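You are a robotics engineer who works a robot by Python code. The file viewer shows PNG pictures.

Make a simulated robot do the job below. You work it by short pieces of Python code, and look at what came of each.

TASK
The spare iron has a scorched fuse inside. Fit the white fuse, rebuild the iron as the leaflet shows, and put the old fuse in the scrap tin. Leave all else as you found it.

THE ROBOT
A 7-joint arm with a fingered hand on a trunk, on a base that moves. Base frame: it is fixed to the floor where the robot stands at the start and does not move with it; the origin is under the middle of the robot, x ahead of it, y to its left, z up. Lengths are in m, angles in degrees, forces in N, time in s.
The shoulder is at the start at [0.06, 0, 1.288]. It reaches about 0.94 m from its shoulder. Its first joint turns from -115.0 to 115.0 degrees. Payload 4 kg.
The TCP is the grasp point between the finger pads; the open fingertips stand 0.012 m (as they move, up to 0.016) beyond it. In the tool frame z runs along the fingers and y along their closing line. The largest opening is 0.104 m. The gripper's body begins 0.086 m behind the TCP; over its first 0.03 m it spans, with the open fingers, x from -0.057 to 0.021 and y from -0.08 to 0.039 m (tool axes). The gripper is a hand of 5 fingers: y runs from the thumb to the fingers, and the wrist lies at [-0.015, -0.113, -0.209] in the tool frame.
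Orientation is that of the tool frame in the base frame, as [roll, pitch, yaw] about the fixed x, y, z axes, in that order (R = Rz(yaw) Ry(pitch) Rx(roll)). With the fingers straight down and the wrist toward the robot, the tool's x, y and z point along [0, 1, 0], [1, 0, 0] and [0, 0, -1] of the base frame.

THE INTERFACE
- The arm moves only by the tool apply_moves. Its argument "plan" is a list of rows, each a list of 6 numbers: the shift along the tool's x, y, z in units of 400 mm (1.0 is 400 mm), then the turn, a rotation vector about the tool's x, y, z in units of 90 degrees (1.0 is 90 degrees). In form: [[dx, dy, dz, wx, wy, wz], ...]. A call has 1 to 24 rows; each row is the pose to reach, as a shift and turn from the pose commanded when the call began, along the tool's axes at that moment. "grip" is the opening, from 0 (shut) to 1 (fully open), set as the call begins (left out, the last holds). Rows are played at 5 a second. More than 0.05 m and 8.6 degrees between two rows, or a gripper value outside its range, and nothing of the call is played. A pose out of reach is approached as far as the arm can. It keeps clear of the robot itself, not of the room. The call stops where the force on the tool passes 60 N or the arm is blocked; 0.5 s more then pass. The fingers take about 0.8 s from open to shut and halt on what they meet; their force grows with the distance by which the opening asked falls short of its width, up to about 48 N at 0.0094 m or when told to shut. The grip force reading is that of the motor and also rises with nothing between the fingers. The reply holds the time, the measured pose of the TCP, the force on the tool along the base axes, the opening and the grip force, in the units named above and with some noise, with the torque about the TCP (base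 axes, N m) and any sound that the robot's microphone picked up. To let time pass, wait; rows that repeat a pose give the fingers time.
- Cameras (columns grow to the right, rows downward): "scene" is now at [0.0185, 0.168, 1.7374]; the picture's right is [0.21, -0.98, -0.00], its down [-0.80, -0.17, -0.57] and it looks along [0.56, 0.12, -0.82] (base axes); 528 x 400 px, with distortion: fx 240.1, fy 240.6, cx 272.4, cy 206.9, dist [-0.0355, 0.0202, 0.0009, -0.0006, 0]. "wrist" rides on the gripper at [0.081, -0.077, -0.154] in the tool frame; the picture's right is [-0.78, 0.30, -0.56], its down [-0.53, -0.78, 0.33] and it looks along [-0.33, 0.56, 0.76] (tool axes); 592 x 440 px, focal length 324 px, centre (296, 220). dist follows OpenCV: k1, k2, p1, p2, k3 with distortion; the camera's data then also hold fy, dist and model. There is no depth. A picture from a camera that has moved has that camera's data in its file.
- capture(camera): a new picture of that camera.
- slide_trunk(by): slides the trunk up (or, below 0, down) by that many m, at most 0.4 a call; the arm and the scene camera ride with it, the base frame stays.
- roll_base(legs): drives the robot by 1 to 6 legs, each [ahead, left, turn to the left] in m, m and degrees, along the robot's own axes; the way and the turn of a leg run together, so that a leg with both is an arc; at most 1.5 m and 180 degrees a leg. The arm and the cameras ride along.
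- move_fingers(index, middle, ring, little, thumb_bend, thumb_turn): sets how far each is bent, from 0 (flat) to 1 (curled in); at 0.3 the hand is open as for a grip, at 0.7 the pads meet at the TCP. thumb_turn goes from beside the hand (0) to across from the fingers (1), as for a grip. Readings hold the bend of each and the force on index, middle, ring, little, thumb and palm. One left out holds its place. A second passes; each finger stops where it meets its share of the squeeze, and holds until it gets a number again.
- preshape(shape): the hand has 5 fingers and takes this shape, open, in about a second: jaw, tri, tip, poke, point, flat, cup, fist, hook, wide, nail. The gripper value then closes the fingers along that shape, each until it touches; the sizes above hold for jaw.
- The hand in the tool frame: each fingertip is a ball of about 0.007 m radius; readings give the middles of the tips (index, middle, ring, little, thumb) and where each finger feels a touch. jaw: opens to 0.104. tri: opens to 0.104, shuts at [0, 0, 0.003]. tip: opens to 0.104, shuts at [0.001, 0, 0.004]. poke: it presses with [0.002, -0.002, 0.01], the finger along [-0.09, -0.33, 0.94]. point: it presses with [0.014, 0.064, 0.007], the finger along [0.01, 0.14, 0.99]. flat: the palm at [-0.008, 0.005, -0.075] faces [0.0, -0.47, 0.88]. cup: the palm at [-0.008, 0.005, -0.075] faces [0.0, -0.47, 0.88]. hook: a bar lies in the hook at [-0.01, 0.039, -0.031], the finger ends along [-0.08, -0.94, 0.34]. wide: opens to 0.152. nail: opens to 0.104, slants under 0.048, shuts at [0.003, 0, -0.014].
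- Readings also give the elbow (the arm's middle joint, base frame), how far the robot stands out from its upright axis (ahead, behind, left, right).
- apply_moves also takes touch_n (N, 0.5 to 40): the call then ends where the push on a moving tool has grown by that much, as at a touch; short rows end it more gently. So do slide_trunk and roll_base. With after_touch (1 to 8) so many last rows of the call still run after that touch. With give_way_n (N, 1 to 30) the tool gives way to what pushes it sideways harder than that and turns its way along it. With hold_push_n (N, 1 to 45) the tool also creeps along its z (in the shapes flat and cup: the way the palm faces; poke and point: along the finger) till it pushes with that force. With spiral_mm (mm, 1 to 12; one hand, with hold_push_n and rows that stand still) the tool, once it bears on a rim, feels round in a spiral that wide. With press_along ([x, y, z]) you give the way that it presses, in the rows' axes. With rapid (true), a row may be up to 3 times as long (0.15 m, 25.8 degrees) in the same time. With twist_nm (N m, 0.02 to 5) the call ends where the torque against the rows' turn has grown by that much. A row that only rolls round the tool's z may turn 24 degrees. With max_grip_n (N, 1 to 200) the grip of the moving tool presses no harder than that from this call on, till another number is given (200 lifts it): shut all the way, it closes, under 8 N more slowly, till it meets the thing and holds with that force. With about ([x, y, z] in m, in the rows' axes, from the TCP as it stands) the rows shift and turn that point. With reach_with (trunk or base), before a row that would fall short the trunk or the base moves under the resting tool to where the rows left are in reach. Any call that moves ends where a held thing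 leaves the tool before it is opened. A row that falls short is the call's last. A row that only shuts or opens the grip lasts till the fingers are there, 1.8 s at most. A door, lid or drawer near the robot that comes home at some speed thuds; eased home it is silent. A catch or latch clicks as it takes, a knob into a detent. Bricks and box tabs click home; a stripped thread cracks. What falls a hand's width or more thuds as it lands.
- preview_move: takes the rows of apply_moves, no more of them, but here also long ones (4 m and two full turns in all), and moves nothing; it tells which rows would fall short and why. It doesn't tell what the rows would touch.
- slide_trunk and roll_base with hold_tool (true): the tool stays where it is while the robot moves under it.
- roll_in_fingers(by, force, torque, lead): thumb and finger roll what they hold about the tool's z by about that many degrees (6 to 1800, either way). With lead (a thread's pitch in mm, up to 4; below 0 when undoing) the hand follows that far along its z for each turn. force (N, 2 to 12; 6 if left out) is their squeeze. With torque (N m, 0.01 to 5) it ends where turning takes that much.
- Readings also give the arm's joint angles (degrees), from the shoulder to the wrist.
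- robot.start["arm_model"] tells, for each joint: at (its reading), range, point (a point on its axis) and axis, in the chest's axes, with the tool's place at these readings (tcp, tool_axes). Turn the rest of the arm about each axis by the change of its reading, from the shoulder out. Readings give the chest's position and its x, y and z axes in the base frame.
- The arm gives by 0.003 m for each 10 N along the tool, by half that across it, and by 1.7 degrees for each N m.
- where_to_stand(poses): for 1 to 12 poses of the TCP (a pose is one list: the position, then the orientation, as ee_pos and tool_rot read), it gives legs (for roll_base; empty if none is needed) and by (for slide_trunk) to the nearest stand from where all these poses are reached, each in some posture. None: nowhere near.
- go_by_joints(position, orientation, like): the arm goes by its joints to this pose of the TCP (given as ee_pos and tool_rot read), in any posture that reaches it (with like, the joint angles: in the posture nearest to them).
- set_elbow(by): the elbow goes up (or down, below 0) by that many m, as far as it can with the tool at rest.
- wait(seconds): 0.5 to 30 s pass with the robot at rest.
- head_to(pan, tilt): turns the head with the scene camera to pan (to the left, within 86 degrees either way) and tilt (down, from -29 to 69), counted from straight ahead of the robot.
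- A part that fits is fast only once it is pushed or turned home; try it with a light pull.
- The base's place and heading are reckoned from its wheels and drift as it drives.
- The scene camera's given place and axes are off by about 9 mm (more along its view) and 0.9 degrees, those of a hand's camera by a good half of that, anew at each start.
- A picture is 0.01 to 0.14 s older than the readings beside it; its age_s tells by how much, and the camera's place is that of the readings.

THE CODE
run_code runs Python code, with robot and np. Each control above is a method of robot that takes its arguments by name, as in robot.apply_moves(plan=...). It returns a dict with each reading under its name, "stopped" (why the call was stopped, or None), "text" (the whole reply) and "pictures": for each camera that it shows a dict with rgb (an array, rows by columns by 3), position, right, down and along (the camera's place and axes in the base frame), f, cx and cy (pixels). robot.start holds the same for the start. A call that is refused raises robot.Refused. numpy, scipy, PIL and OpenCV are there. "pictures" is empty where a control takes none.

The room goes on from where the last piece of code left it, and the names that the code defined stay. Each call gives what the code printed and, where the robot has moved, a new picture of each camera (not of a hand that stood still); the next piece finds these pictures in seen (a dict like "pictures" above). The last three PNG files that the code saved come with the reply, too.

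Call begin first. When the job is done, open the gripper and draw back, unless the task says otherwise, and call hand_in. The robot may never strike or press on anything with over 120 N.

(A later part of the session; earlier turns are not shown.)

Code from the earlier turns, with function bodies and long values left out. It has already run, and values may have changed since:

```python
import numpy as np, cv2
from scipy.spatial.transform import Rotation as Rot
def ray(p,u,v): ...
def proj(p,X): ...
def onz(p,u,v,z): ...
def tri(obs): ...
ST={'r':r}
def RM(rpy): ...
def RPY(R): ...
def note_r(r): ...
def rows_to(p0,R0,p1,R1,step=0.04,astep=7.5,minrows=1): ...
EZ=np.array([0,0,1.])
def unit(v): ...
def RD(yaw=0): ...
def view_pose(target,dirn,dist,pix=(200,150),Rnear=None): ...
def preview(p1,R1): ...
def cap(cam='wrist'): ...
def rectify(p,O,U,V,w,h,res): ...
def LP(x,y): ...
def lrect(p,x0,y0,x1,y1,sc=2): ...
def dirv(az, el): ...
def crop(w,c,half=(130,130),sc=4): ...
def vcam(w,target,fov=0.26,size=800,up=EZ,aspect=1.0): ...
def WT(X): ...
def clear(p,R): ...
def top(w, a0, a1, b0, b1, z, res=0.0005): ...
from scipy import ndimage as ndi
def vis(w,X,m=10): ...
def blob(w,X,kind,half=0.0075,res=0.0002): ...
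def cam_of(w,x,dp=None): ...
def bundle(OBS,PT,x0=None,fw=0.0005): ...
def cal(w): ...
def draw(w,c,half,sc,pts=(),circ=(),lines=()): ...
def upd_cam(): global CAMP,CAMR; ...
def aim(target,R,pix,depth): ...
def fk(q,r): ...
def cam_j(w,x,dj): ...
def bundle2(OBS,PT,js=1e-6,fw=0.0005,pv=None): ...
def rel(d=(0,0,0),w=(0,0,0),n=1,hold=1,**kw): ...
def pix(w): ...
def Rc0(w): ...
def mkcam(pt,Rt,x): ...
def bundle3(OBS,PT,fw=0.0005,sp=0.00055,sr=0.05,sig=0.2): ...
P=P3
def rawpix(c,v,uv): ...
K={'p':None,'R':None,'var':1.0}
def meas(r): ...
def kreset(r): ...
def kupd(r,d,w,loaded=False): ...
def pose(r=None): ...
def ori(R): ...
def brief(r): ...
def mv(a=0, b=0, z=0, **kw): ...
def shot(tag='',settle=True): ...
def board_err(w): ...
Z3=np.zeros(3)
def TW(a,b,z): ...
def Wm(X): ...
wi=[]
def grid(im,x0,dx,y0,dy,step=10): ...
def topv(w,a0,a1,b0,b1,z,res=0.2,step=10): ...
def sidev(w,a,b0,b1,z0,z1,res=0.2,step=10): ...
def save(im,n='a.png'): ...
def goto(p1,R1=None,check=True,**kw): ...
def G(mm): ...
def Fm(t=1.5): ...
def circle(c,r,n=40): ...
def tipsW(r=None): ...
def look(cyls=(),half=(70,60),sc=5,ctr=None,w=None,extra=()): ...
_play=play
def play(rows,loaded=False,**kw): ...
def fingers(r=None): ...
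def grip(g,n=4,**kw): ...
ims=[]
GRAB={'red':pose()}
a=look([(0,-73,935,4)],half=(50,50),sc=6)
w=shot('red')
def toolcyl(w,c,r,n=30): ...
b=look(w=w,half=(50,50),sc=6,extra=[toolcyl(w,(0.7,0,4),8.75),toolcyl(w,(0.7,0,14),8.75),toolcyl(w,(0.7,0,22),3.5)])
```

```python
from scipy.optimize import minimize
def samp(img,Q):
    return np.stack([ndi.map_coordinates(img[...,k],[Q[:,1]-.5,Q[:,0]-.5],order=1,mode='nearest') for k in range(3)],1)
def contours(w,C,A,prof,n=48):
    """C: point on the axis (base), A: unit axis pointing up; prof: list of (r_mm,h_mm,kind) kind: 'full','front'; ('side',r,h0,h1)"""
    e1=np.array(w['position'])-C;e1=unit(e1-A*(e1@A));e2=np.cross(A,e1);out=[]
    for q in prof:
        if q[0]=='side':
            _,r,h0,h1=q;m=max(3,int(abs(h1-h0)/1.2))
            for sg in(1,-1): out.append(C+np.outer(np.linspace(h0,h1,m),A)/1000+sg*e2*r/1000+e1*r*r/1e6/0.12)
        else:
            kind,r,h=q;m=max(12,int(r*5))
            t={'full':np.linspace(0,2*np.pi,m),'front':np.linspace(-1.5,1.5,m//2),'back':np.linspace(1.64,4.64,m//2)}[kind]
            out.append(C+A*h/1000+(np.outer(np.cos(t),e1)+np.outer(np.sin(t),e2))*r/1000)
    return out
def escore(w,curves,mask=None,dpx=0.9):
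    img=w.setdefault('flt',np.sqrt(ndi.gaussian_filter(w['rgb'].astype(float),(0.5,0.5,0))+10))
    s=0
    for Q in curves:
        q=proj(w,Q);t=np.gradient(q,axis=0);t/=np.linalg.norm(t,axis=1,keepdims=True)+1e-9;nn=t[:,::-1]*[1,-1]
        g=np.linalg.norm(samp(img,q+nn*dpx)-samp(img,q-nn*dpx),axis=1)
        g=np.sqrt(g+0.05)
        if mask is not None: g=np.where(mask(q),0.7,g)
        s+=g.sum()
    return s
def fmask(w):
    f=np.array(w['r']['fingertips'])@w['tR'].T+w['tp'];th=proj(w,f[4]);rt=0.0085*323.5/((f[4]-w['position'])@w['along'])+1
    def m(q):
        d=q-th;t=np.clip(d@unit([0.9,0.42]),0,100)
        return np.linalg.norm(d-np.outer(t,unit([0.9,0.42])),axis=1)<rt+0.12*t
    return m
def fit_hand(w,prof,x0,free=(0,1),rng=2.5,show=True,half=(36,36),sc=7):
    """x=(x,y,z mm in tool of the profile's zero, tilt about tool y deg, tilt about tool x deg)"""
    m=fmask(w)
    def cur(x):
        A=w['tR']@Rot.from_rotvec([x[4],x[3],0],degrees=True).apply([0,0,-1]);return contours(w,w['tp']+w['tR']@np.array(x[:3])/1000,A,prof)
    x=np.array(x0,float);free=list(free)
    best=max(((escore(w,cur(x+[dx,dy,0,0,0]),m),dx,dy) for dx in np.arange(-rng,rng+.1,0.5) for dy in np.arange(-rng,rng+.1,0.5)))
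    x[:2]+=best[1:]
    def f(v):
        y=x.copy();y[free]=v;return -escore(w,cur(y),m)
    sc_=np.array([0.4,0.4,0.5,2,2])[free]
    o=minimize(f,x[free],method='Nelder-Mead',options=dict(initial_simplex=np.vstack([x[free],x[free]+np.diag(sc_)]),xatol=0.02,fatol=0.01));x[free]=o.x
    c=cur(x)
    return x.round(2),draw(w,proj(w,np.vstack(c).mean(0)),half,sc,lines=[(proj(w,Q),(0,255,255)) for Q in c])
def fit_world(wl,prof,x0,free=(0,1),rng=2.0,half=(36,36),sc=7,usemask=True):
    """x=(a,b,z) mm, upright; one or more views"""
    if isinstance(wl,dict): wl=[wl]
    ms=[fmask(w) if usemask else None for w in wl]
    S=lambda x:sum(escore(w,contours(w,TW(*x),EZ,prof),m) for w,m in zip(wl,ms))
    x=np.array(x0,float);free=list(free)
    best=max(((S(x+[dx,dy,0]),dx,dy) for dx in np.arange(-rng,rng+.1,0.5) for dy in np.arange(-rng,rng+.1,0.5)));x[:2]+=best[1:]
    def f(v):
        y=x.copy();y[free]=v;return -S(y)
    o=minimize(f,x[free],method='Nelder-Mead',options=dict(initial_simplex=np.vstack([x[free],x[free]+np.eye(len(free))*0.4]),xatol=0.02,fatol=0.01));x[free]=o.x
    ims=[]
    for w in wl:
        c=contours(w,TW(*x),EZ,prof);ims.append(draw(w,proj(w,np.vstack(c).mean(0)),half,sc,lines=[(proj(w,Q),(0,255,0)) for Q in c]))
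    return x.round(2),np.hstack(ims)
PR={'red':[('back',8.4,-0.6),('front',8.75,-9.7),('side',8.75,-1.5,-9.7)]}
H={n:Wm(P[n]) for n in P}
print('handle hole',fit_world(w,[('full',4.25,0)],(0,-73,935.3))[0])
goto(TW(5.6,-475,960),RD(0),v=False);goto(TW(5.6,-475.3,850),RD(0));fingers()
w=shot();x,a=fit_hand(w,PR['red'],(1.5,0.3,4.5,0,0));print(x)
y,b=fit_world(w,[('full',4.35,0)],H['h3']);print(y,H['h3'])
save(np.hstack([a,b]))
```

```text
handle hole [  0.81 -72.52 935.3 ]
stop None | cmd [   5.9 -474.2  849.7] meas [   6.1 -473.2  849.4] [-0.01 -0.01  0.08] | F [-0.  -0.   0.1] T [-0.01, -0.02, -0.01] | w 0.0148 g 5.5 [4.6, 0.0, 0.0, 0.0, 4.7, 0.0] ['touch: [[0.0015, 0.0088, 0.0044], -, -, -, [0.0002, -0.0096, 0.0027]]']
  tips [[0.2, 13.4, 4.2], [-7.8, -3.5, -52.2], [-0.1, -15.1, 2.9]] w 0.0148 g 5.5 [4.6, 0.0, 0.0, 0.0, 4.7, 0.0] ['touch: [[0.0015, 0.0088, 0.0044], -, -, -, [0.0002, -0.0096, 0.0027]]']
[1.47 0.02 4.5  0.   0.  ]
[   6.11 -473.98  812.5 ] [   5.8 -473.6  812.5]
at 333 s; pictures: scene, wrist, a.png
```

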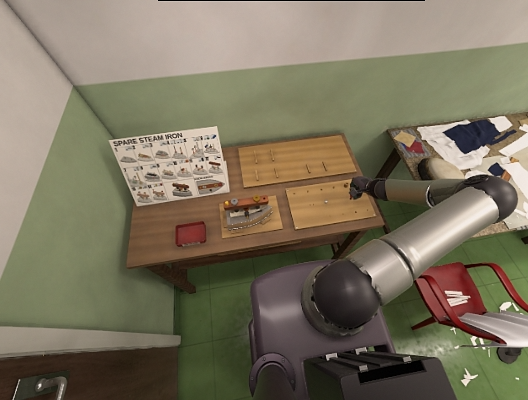

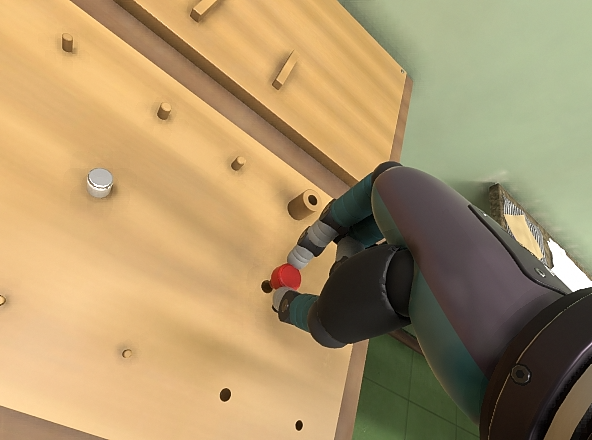

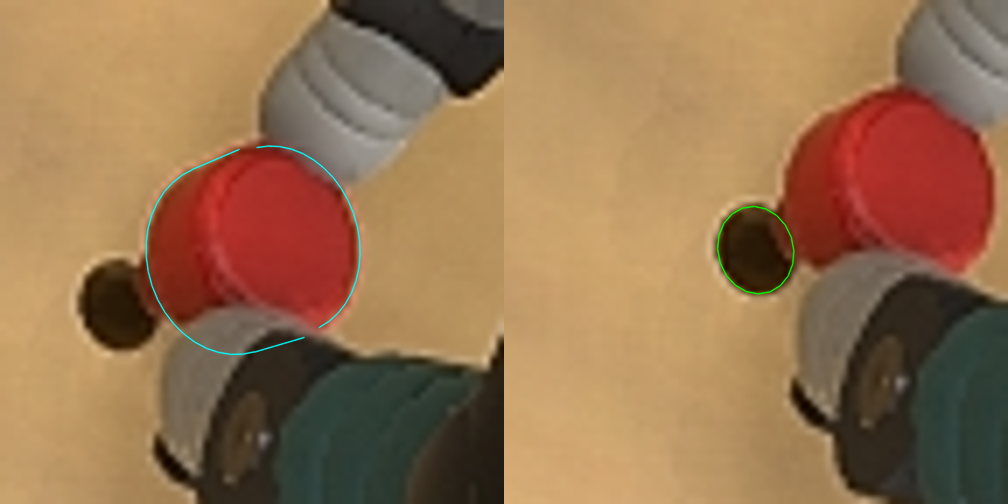

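```python
def down_to(a,b,z,R=None,touch=2.0,step=0.001,**kw):
    return goto(TW(a,b,z),R,step=step,touch_n=touch,check=False,**kw)
goto(TW(6.1,-475.4,841),RD(0),step=0.004)
r=down_to(6.1,-475.4,826,RD(0));print(Fm());fingers()
save(look([(6.1,-474,812.6,8.75)],half=(40,40),sc=6))
```

```text
stop None | cmd [   6.  -475.3  840.6] meas [   5.8 -475.2  839.9] [0.07 0.14 0.04] | F [ 0.  -0.2 -0.1] T [-0.01, 0.0, 0.05] | w 0.0134 g 3.3 [4.9, 0.0, 0.0, 0.0, 4.9, 0.0] ['touch: [[0.0011, 0.0089, 0.0038], -, -, -, [0.0004, -0.008, 0.0028]]']
stop stopped in row 7: the force on the tool changed by as much as was asked; the commanded pose now lies on the row's line, as far along as the tool got | cmd [   6.3 -475.2  836.1] meas [   6.3 -475.2  836.1] [0.03 0.06 0.13] | F [ 1.   0.  -0.5] T [-0.02, 0.04, 0.0] | w 0.0135 g 2.8 [2.7, 0.0, 0.1, 0.0, 2.8, 0.1] ['touch: [[0.0011, 0.0089, 0.0045], -, -, -, [-0.0007, -0.0082, 0.0033]]', "stopped in row 7: the force on the tool changed by as much as was asked; the commanded pose now lies on the row's line, as far along as the tool got"]
[-0.02 -0.09 -0.07]
  tips [[-0.2, 13.7, 3.9], [-8.7, -2.8, -51.2], [0.7, -14.6, 3.4]] w 0.0155 g 3.1 [1.7, 0.1, 0.1, 0.0, 1.5, 0.0] ['touch: [[0.0012, 0.0093, 0.0036], -, -, -, [-0.0002, -0.0089, 0.003]]']
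at 339 s; pictures: scene, wrist, a.png
```

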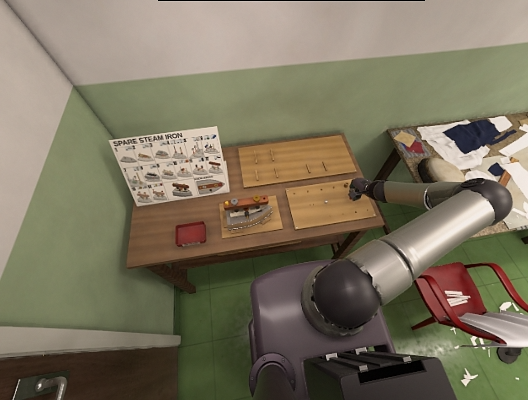

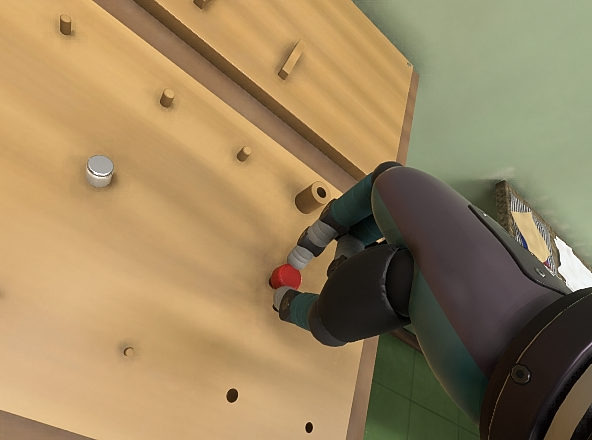

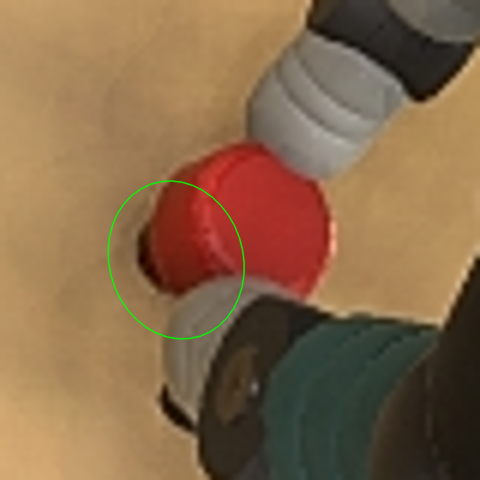

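```python
r=grip(G(11),n=4,max_grip_n=7);fingers()
def probe(z_end,step=1.0,fmax=2.0,a=None,b=None,v=True,n=3,R=None):
    """step down, reading the mean force after each step"""
    log=[]
    while True:
        c=WT(K['p'])*1000
        if c[2]<=z_end+0.05: why='end';break
        z=max(z_end,c[2]-step)
        p0,R0=pose();tgt=TW(c[0] if a is None else a,c[1] if b is None else b,z)
        d,w_,_=rows_to(p0,R0,tgt,R0 if R is None else R)
        r=play([(d,w_)]*(n+1),loaded=bool(log) and abs(log[-1][3])>0.7)
        F=Fm(0.6);log.append((z,*F))
        if 'heard' in r['text'] or 'heard' in ST['r']['text']: print('  at',round(z,1),[l for l in (r['text']+'\n'+ST['r']['text']).split('\n') if 'heard' in l])
        if F[2]>fmax or np.hypot(F[0],F[1])>max(3,fmax): why='force';break
    if v: print(' ',why,' '.join('%.1f:(%.1f,%.1f,%.1f)'%q for q in log))
    return why,log
probe(825.5,1.0,1.5,6.1,-475.4);fingers()
save(look([(6.1,-474,812.6,8.75)],half=(40,40),sc=6))
```

```text
tips [[1.1, 13.9, 3.8], [-8.1, -2.6, -58.5], [-0.7, -13.8, 3.5]] w 0.0147 g 7.6 [6.1, 0.0, 0.0, 0.0, 6.2, 0.0] ['touch: [[0.0011, 0.0084, 0.0047], -, -, -, [0.0003, -0.0091, 0.0029]]']
  force 835.1:(0.1,-0.1,0.2) 834.7:(0.2,0.3,0.1) 833.6:(0.1,-0.1,0.1) 832.4:(0.1,0.3,0.1) 831.5:(-0.0,0.3,-0.1) 830.6:(-0.1,-0.1,-0.0) 829.7:(-0.2,-0.0,-0.2) 828.6:(-0.1,0.3,0.2) 827.5:(-0.6,-0.6,1.1) 826.4:(-0.1,-0.8,2.5)
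  tips [[1.5, 11.8, 3.1], [-7.8, -2.5, -59.0], [-0.1, -14.3, 2.8]] w 0.0125 g 6.9 [7.0, 0.0, 0.1, 0.0, 7.3, 0.1] ['touch: [[0.0011, 0.0087, 0.0041], -, -, -, [-0.0001, -0.0082, 0.0031]]']
at 357 s; pictures: scene, wrist, a.png
```

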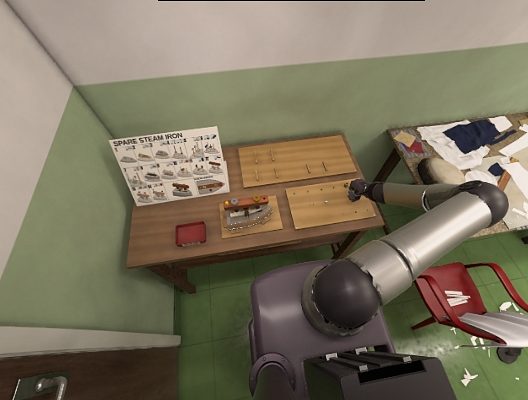

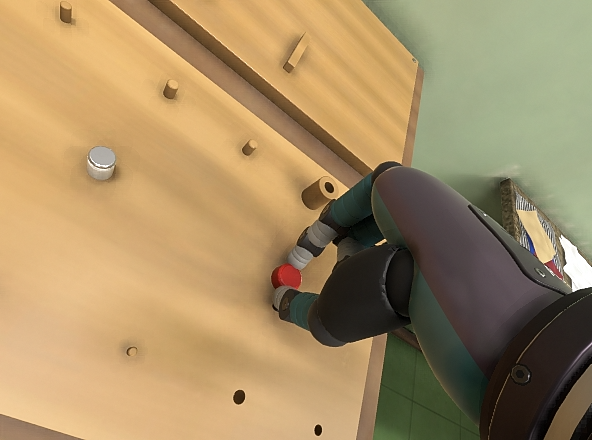

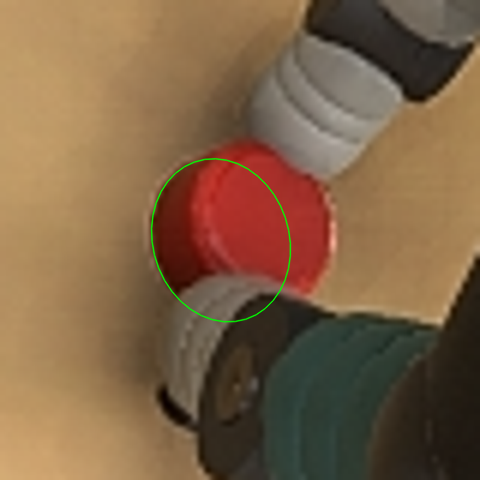

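```python
mv(z=0.8,v=False,loaded=True)
grip(G(27),n=5);mv(z=25,step=0.005,v=False)
w=shot();y,a=fit_world(w,PR['red'],(5.8,-473.6,822.3));print('red parked',y)
PARK={'red':y}
goto(TW(0,-300,1000),RD(0),v=False)
goto(TW(0,72.4,1000),RD(0),v=False)
goto(TW(0,72.4,975),RD(0),v=False);w1=shot()
goto(TW(0,72.4,962),RD(0),step=0.005);w2=shot()
PR['yel']=[('front',6.75,0),('side',6.75,0,10),('back',6.3,11.5)]
y,b=fit_world([w1,w2],PR['yel'],(0,73,935.3));print(y,ST['r']['joint angles'])
save(np.hstack([a,b]))
```

```text
red parked [   6.37 -473.83  822.3 ]
stop None | cmd [  0.2  72.4 961.9] meas [  0.7  72.4 961.8] [-0.03  0.05  0.1 ] | F [-0.2 -0.3 -0.1] T [0.0, 0.02, -0.02] | w 0.0261 g 0.0 [0.0, 0.1, 0.1, 0.0, 0.1, 0.0] 
[ -0.27  73.53 935.3 ] [5.4, 70.3, 49.1, 108.8, 53.5, -56.9, -59.4]
at 372 s; pictures: scene, wrist, a.png
```

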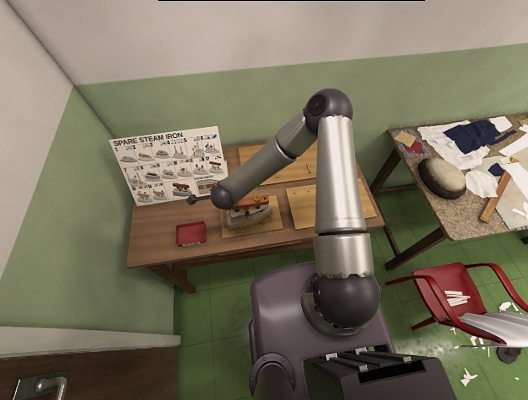

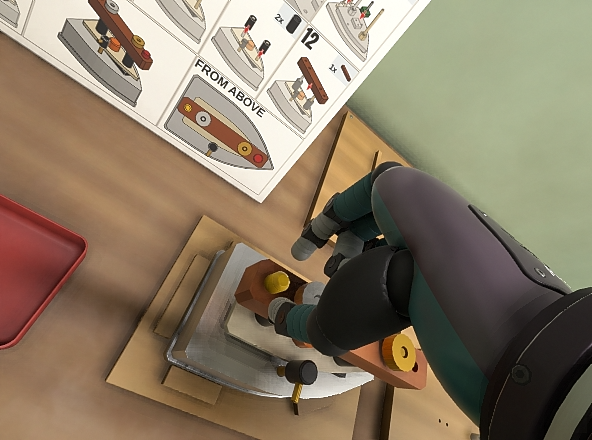

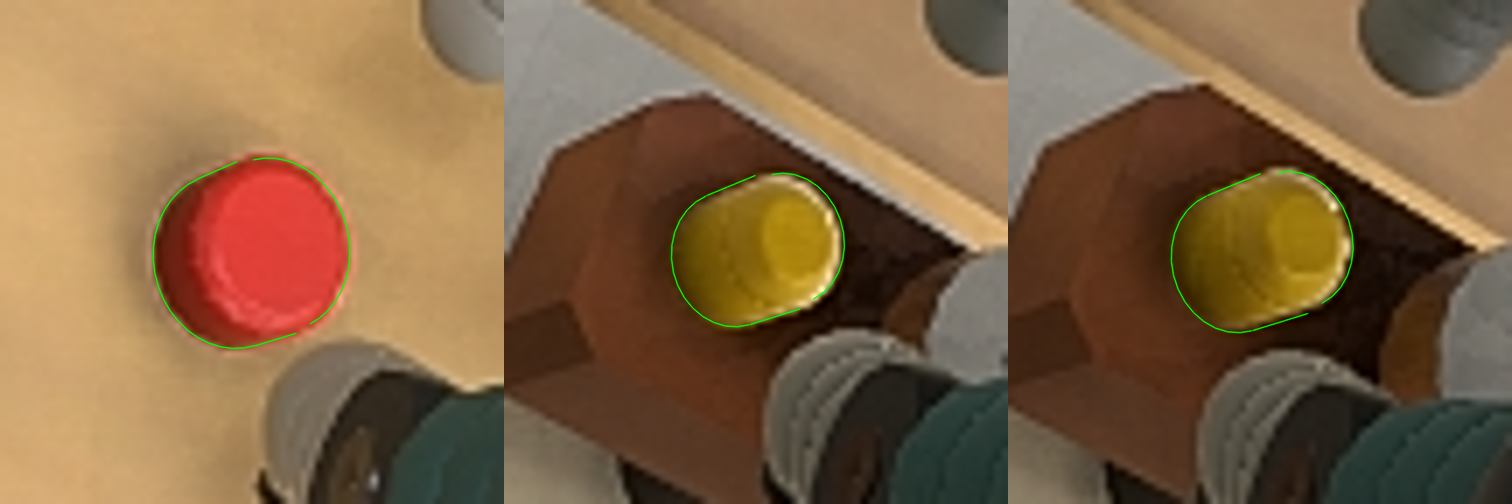

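```python
def heard(r): return [l for l in r['text'].split('\n') if 'heard' in l]
def pull(n,step=1.0,fmax=9,v=True):
    log=[]
    for i in range(n):
        p0,R0=pose();d=R0.T@EZ*step/1000
        r=play([(d,Z3)]*3,loaded=True);h=heard(r);F=Fm(0.6);h+=heard(ST['r'])
        log.append('%.1f:(%.1f,%.1f,%.1f)w%.1f%s'%(K['p'][2]*1000,*F,ST['r']['grip_width']*1000,h if h else ''))
        if -F[2]>fmax or h: break
    if v: print('  pull',' '.join(log))
    return F,h
grip(G(22),n=4)
down_to(-0.1,73.0,948.6,RD(0),touch=3,step=0.003)
r=grip(G(7),n=8,max_grip_n=8);print(Fm());fingers()
GRAB['yel']=pose()
pull(7,1.0,8);fingers()
save(look([(0,73.3,935.3,6.75)],half=(40,40),sc=6))
```

```text
stop None | cmd [ -0.   73.2 948.7] meas [  0.2  73.6 948.8] [-0.01  0.11  0.01] | F [ 0.2 -0.2  0.3] T [-0.02, 0.01, 0.02] | w 0.0189 g 0.1 [0.1, 0.0, 0.0, 0.1, 0.0, 0.0] 
[ 1.19  1.33 -0.02]
  tips [[1.5, 11.1, 3.7], [-7.2, -1.8, -57.6], [0.6, -12.0, 2.1]] w 0.0101 g 8.5 [7.7, 0.1, 0.1, 0.0, 6.5, 0.1] ['touch: [[-0.0003, 0.0067, 0.0042], -, -, -, [-0.0004, -0.0058, 0.0025]]']
  pull 949.7:(1.3,0.3,-0.9)w9.7 950.7:(-0.1,0.1,-0.2)w9.7['heard: pop']
  tips [[1.5, 11.1, 3.7], [-7.2, -1.8, -57.6], [-0.1, -11.8, 1.9]] w 0.0097 g 8.3 [7.2, 0.0, 0.1, 0.0, 7.0, 0.1] ['touch: [[-0.0003, 0.0058, 0.0035], -, -, -, [-0.0003, -0.0061, 0.0028]]']
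at 381 s; pictures: scene, wrist, a.png
```

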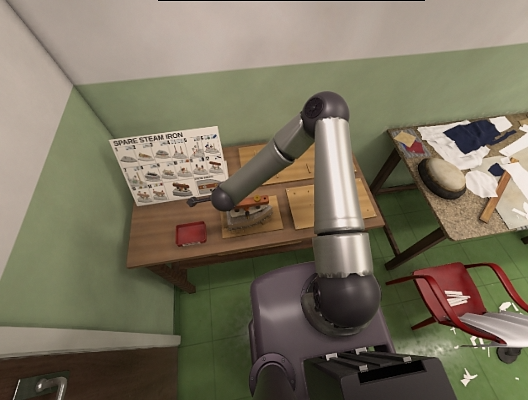

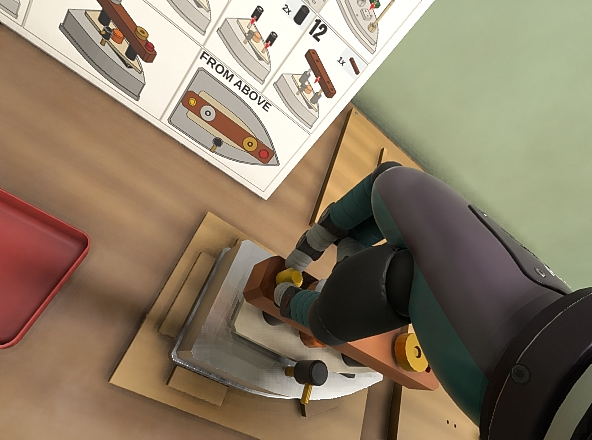

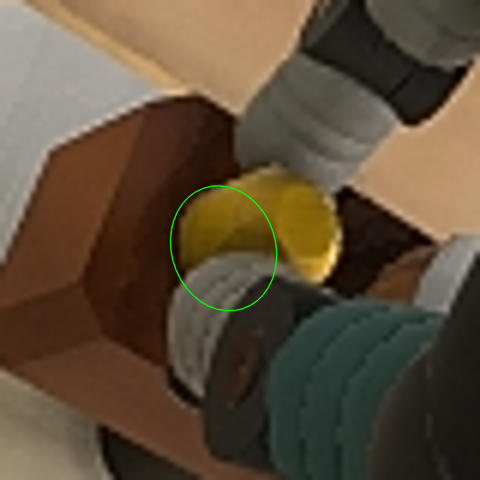

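```python
mv(z=16,step=0.002,v=False);mv(z=12,step=0.004,v=False);w=shot()
y,a=fit_world(w,[('full',3.2,0)],(0,73,935.3));print('hole',y)
mv(z=25,v=False);goto(TW(-30,-300,990),RD(0),v=False);goto(TW(-64.3,-473.6,900),RD(0),v=False);goto(TW(-64.3,-473.6,852),RD(0));fingers()
w=shot()
x,b=fit_hand(w,PR['yel'],(0.5,0,13.6,0,0),free=(0,1,3,4));print(x)
y,c=fit_world(w,[('full',3.2,0)],H['h4']);print(y,H['h4'])
save(np.hstack([a,b,c]))
```

```text
hole [ -0.54  74.09 935.3 ]
stop None | cmd [ -64.3 -474.   852.6] meas [ -64.3 -474.5  853.3] [ 0.02 -0.16 -0.2 ] | F [-0.1 -0.5 -0.2] T [0.0, -0.02, -0.02] | w 0.0092 g 8.2 [7.3, 0.1, 0.0, 0.0, 7.4, 0.1] ['touch: [[-0.0007, 0.0059, 0.0035], -, -, -, [0.0003, -0.0067, 0.0031]]']
  tips [[0.8, 9.4, 3.7], [-7.2, -1.8, -57.6], [1.8, -11.7, 3.5]] w 0.0092 g 8.2 [7.3, 0.1, 0.0, 0.0, 7.4, 0.1] ['touch: [[-0.0007, 0.0059, 0.0035], -, -, -, [0.0003, -0.0067, 0.0031]]']
[ 0.21 -1.27 13.6  -0.22  0.86]
[ -64.35 -472.76  812.6 ] [ -64.3 -473.6  812.6]
at 393 s; pictures: scene, wrist, a.png
```

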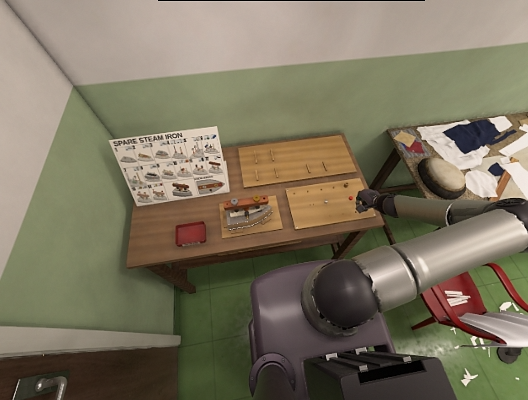

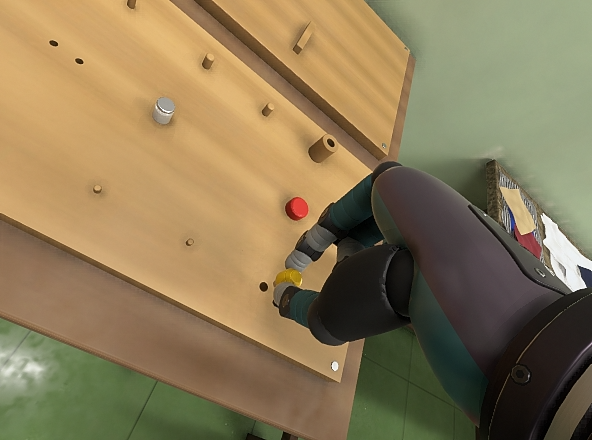

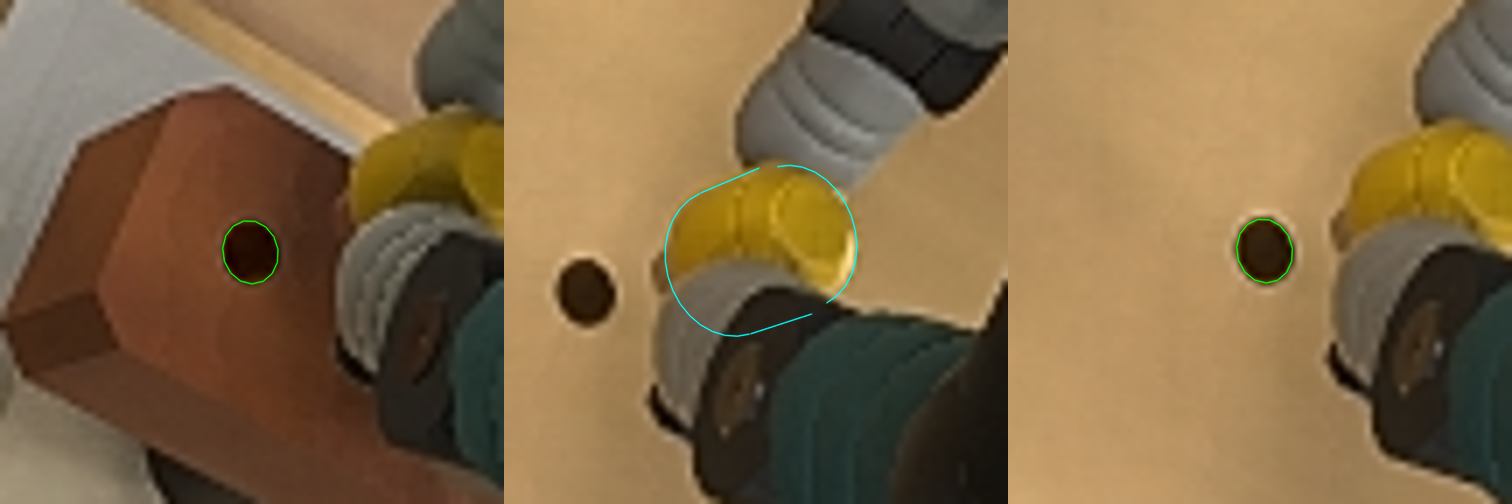

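```python
goto(TW(-63.6,-473.1,837.5),RD(0),step=0.003,v=False)
why,log=probe(825.5,1.0,1.5,-63.6,-473.1);fingers()
a=look([(-64.3,-473,812.6,6.75)],half=(36,36),sc=7)
if K['p'][2]<0.8285:
    mv(z=0.6,v=False,loaded=True);grip(G(24),n=5);mv(z=25,step=0.005,v=False)
    y,b=fit_world(shot(),PR['yel'],(-64.3,-473.6,812.6));print(y);PARK['yel']=y;a=np.hstack([a,b])
save(a)
```

```text
force 836.5:(-0.0,-0.3,0.4) 835.5:(0.4,0.3,0.6) 834.5:(0.3,-0.2,-0.1) 833.5:(0.0,-0.0,0.1) 832.5:(0.6,-0.3,-0.1) 831.4:(0.4,0.0,0.0) 830.4:(0.2,-0.1,0.1) 829.3:(0.7,-0.1,0.4) 828.3:(0.1,0.1,0.1) 827.5:(-0.0,0.3,-0.0) 826.6:(-0.1,-0.1,0.6) 825.6:(0.3,-0.3,2.0)
  tips [[0.8, 9.4, 3.7], [-7.2, -1.8, -57.6], [0.6, -12.1, 3.5]] w 0.0094 g 8.0 [8.1, 0.0, 0.0, 0.0, 7.3, 0.0] ['touch: [[0.0015, 0.0071, 0.0037], -, -, -, [-0.0001, -0.0067, 0.0035]]']
[ -62.5  -473.85  812.6 ]
at 419 s; pictures: scene, wrist, a.png
```

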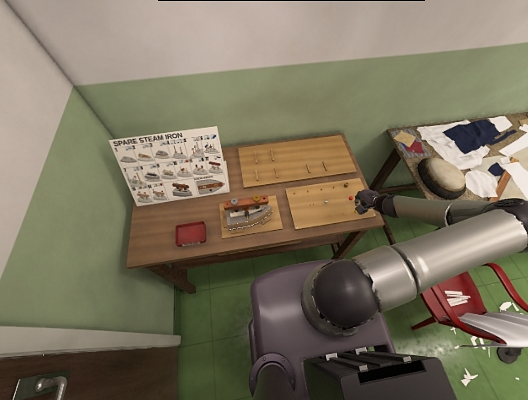

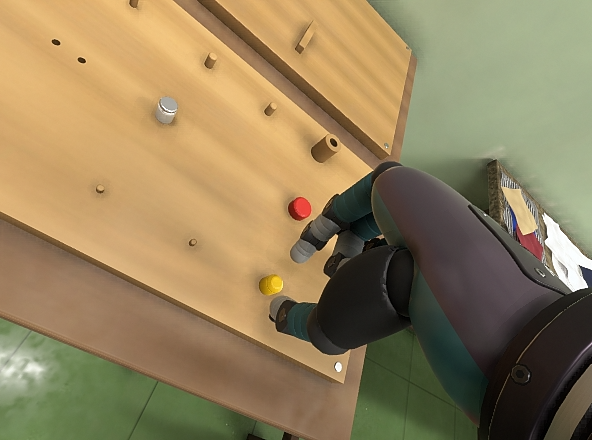

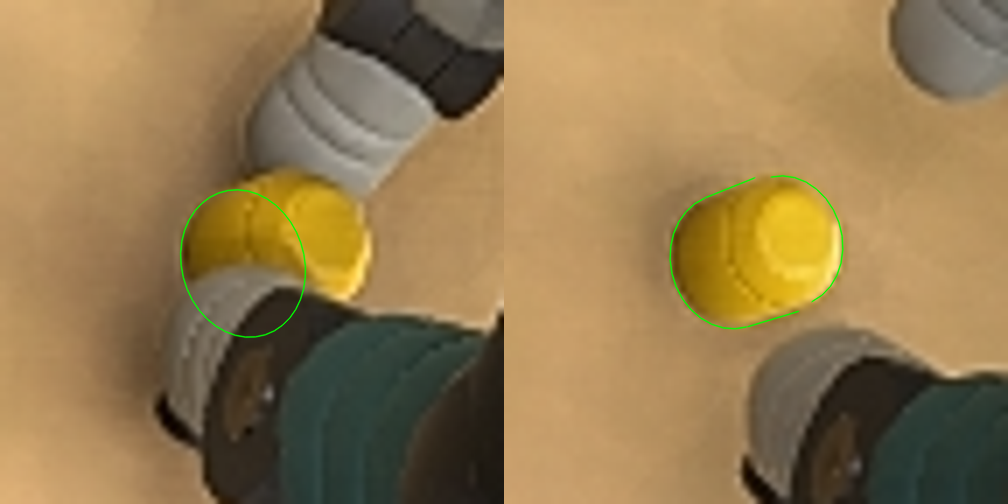

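```python
goto(TW(-30,-300,1000),RD(0),v=False);grip(G(38),n=4)
goto(TW(0,-44,1000),RD(0),v=False);goto(TW(0,-44,975),RD(0),v=False);w1=shot()
goto(TW(0,-44,963),RD(0),step=0.005,v=False);w2=shot()
PR['nut']=[('full',13.4,0),('full',4.1,0)]
y,a=fit_world([w1,w2],PR['nut'],(0,-43.4,949));print(y)
ys,_=fit_world([w1,w2],PR['nut'],(0,43.4,949),usemask=False);print(ys)
down_to(y[0]+0.3,y[1]-0.5,947.3,RD(0),touch=3,step=0.003)
NUTP={'bra':pose()}
w0=shot()
r=robot.roll_in_fingers(by=-90,force=6);print(r['text']);kreset(r);brief(r)
w=shot()
save(np.hstack([a[:,:504],look([(y[0],y[1],949,13.4)],w=w0,half=(36,36),sc=7),look([(y[0],y[1],949,13.4)],w=w,half=(36,36),sc=7)]))
```

```text
[ -1.02 -42.85 949.  ]
[ -0.93  43.54 949.  ]
stop None | cmd [ -0.3 -43.4 947.4] meas [  0.7 -43.5 947.7] [0.03 0.17 0.06] | F [ 0.3  0.2 -0. ] T [-0.01, 0.01, 0.01] | w 0.0371 g 0.1 [0.0, 0.0, 0.1, 0.0, 0.1, 0.1] 
t: 442.9
ee_pos: [0.715, 0.2227, 0.9475]
tool_rot: [179.9, -0.1, 76.4]
contact_force: [-0.2, -0.3, 0.5]
mean force: [0.35, -0.11, 0.21]
wrist_torque: [0.02, 0.0, -0.02]
grip_width: 0.0311
grasp_force: 0.0
shape: tip
bend: [0.57, 0.95, 0.97, 0.98, 0.58, 1.0]
finger forces: [0.0, 0.0, 0.0, 0.1, 0.1, 0.0]
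fingertips: [[0.0018, 0.0227, 0.003], [-0.008, -0.003, -0.0504], [-0.0244, -0.0066, -0.0589], [-0.0367, -0.0064, -0.0643], [-0.0018, -0.0232, 0.0027]]
joint angles: [22.4, 69.2, 44.8, 117.0, 39.7, -50.1, -58.4]
elbow: [0.5198, 0.0167, 1.4237]
trunk travel left (down, up): [-0.877, 0.113]
robot x, y, heading: [0.199, 0.2288, -14.9]
stands out: [0.544, 0.276, 0.276, 0.276]
chest position: [0.2065, 0.2309, 1.2969]
chest axes: [[0.9664, -0.2569, -0.0017], [0.2569, 0.9664, -0.0005], [0.0017, 0.0001, 1.0]]
head pan, tilt: [-10.0, 60.1]
fingers rolled: -84.0
strokes: 4
stopped: it turns too hard, or the strokes slip, at about 0.11 N m
stop it turns too hard, or the strokes slip, at about 0.11 N m | cmd [  0.3 -43.8 947.8] meas [  0.3 -43.8 947.8] [0.02 0.14 0.08] | F [ 0.4 -0.   0.2] T [0.02, 0.0, -0.02] | w 0.0311 g 0.0 [0.0, 0.0, 0.0, 0.1, 0.1, 0.0] ['fingers rolled: -84.0', 'strokes: 4', 'stopped: it turns too hard, or the strokes slip, at about 0.11 N m']
at 443 s; pictures: scene, wrist, a.png
```

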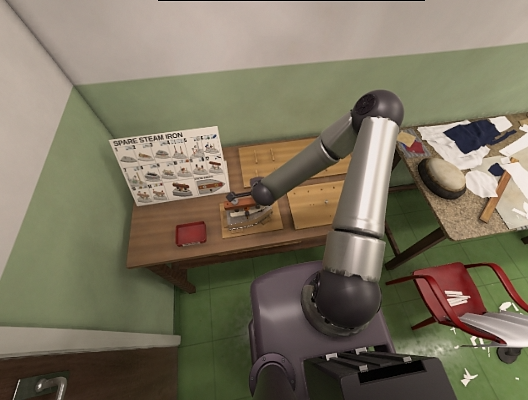

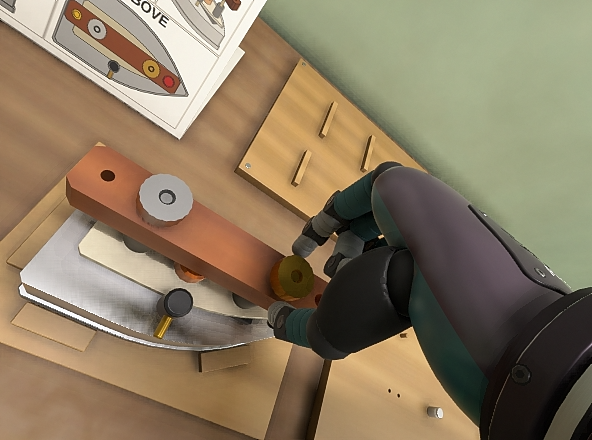

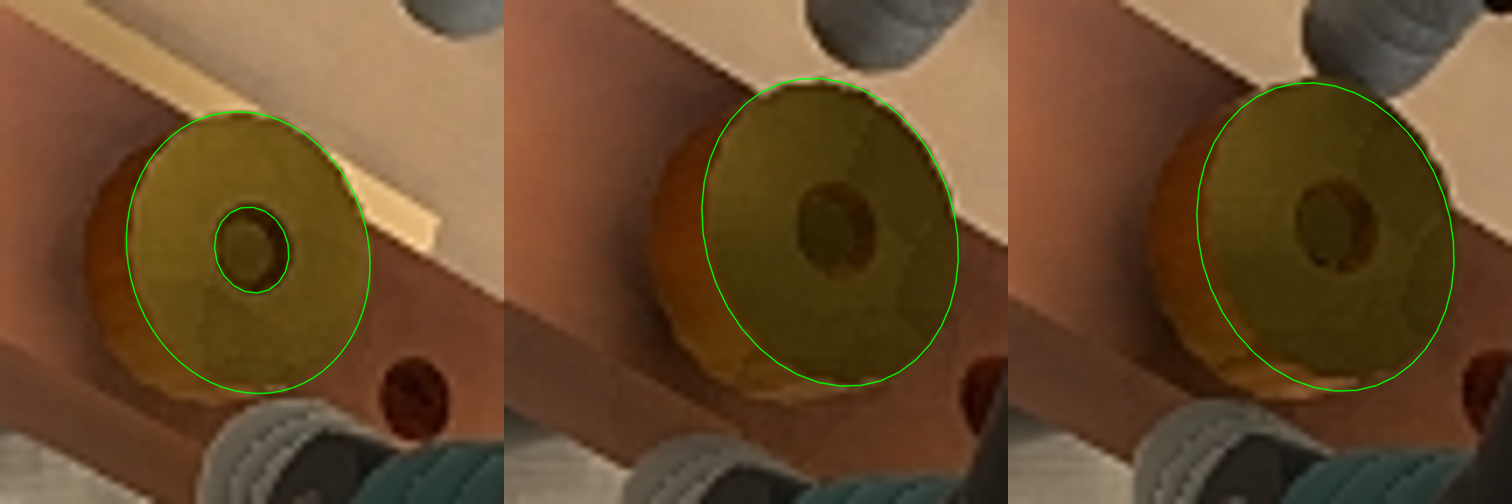

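```python
def roll(**kw):
    r=robot.roll_in_fingers(**kw);kreset(r);brief(r);return r
r=roll(by=-90,force=12)
w=shot();y2,a=fit_world(w,PR['nut'],(0,-43.4,949));print(y2)
save(a)
```

```text
stop None | cmd [  0.3 -43.8 947.9] meas [  0.3 -43.8 947.9] [0.02 0.15 0.08] | F [ 1.3 -0.1  0. ] T [0.0, 0.02, -0.01] | w 0.0287 g 0.1 [0.1, 0.0, 0.0, 0.1, 0.1, 0.0] ['fingers rolled: -89.0', 'strokes: 4']
[  0.06 -43.25 949.  ]
at 455 s; pictures: scene, wrist, a.png
```

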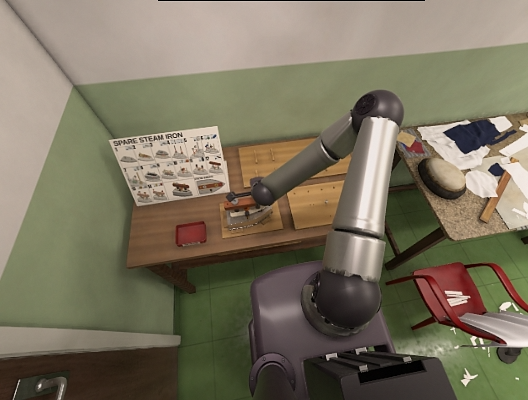

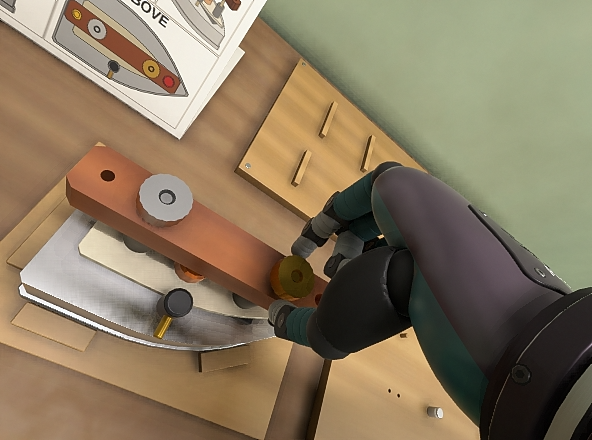

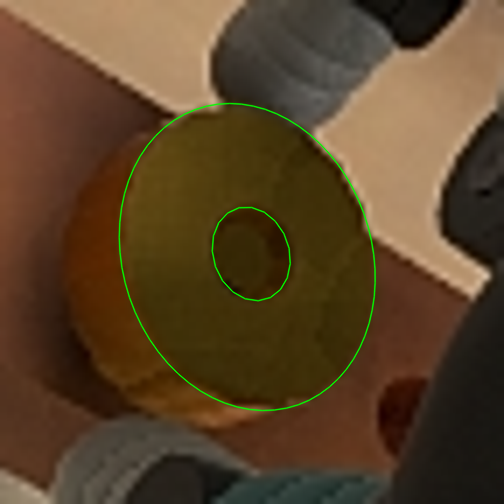

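```python
def nutz(w,b=-43.3,zr=(947,960),a=0.0):
    m=fmask(w);best=[]
    for z in np.arange(*zr,0.1):
        best.append(max((escore(w,contours(w,TW(a+da,b,z),EZ,PR['nut']),m),z,da) for da in np.arange(-1,1.1,0.25)))
    return np.round(max(best)[1:],2)
print('before',nutz(w0),nutz(w),fit_world(w,PR['nut'],(0,43.4,949),usemask=False)[0])
r=roll(by=-260,force=8)
w=shot();print(nutz(w),fit_world(w,PR['nut'],(0,43.4,949),usemask=False)[0])
save(look([(0,-43.3,949,13.4)],w=w,half=(36,36),sc=7))
```

```text
before [948.5   -0.75] [948.7    0.25] [ -0.11  43.36 949.  ]
stop None | cmd [  0.3 -43.9 947.8] meas [  0.3 -43.9 947.8] [0.01 0.13 0.07] | F [ 1.5  0.2 -0.1] T [0.01, 0.0, -0.01] | w 0.0307 g 0.1 [0.0, 0.0, 0.0, 0.0, 0.0, 0.0] ['fingers rolled: -259.0', 'strokes: 8']
[949.8   0. ] [ -0.2   43.25 949.  ]
at 475 s; pictures: scene, wrist, a.png
```

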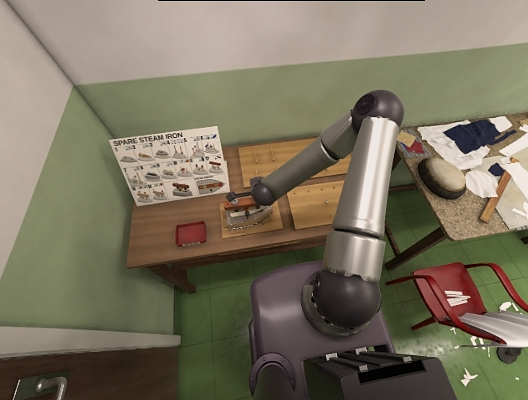

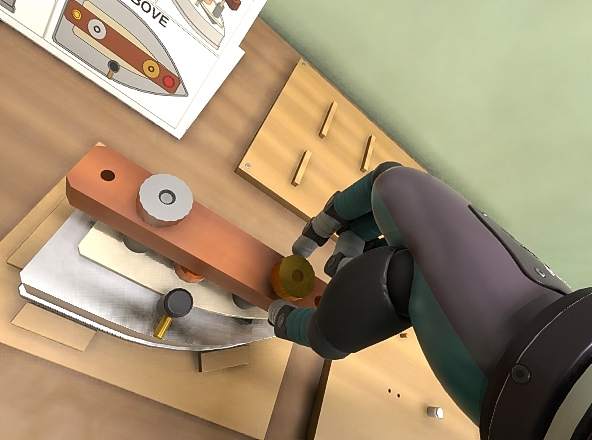

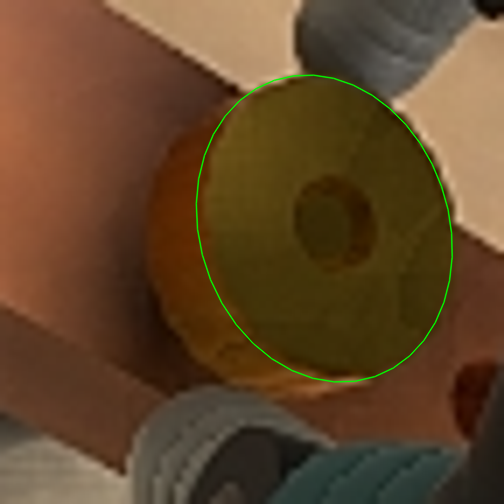

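```python
mv(z=0.6,v=False)
r=roll(by=-720,force=7,lead=-1.5);fingers()
w=shot();print(nutz(w))
save(look([(0,-43.3,949,13.4)],w=w,half=(36,36),sc=7))
```

```text
stop None | cmd [ -0.7 -43.7 951.7] meas [ -0.7 -43.7 951.7] [179.77   0.28   0.13] | F [ 0.1 -0.2 -0.4] T [-0.04, 0.04, 0.0] | w 0.029 g 0.1 [0.1, 0.0, 0.1, 0.1, 0.0, 0.0] ['fingers rolled: -720.0', 'strokes: 5']
  tips [[0.2, 23.3, 5.6], [-8.3, -3.6, -47.3], [0.0, -24.3, 3.1]] w 0.029 g 0.1 [0.1, 0.0, 0.1, 0.1, 0.0, 0.0] ['fingers rolled: -720.0', 'strokes: 5']
[949.4  -0.5]
at 530 s; pictures: scene, wrist, a.png
```

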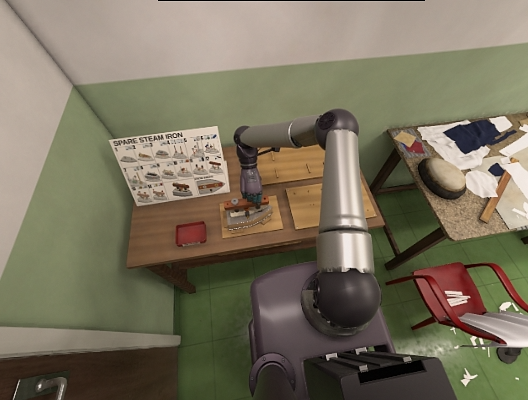

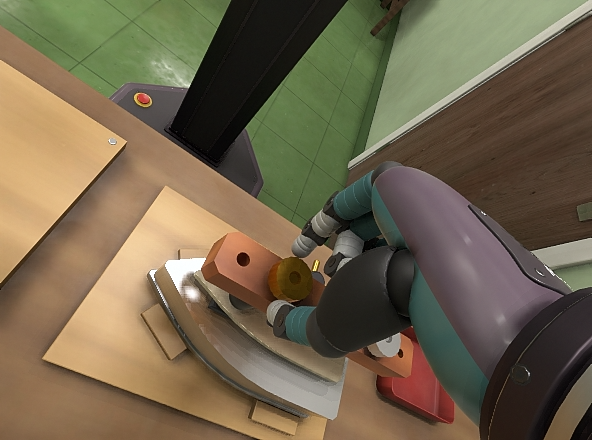

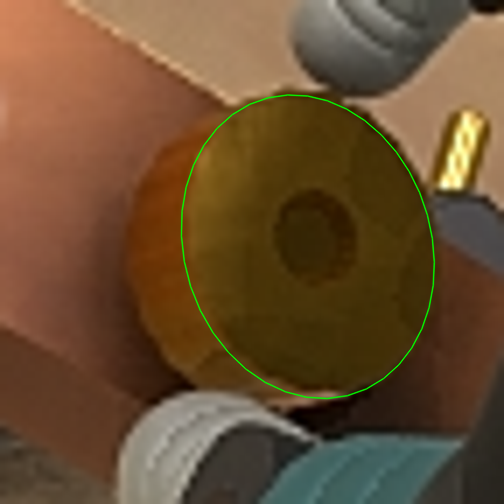

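```python
print(ST['r']['joint angles'])
wA=w
grip(G(38),n=4);r=mv(z=22,step=0.005);print([l for l in r['text'].split('\n') if 'allow' in l])
wB=shot()
for yw in(135,90):
    goto(K['p'],RD(yw),v=False)
wC=shot()
for yw in(45,0):
    goto(K['p'],RD(yw),v=False)
wD=shot()
y,a=fit_world([wB,wC,wD],PR['nut'],(0,-43.4,950),free=(0,1,2));print(y)
goto(TW(-40,-110,1000),RD(0),v=False)
goto(*wi[1],v=False);w=shot('iron')
b=sidev(w,0,-100,100,920,965,0.1323)
save(np.vstack([a[:,:b.shape[1]],b[:,:a.shape[1]]]))
```

```text
[11.3, 80.5, 48.5, 68.4, -37.2, 85.3, -144.5]
stop None | cmd [ -0.8 -43.7 973.9] meas [ -0.9 -43.6 974.1] [179.75   0.31   0.29] | F [ 0.3 -0.6 -0.4] T [-0.02, 0.04, -0.01] | w 0.0335 g 0.1 [0.1, 0.0, 0.1, 0.1, 0.0, 0.1] 
["joints allow a turn about the tool's z of: [360.0, -50.0]"]
[ -0.12 -43.83 951.15]
at 550 s; pictures: scene, wrist, a.png
```

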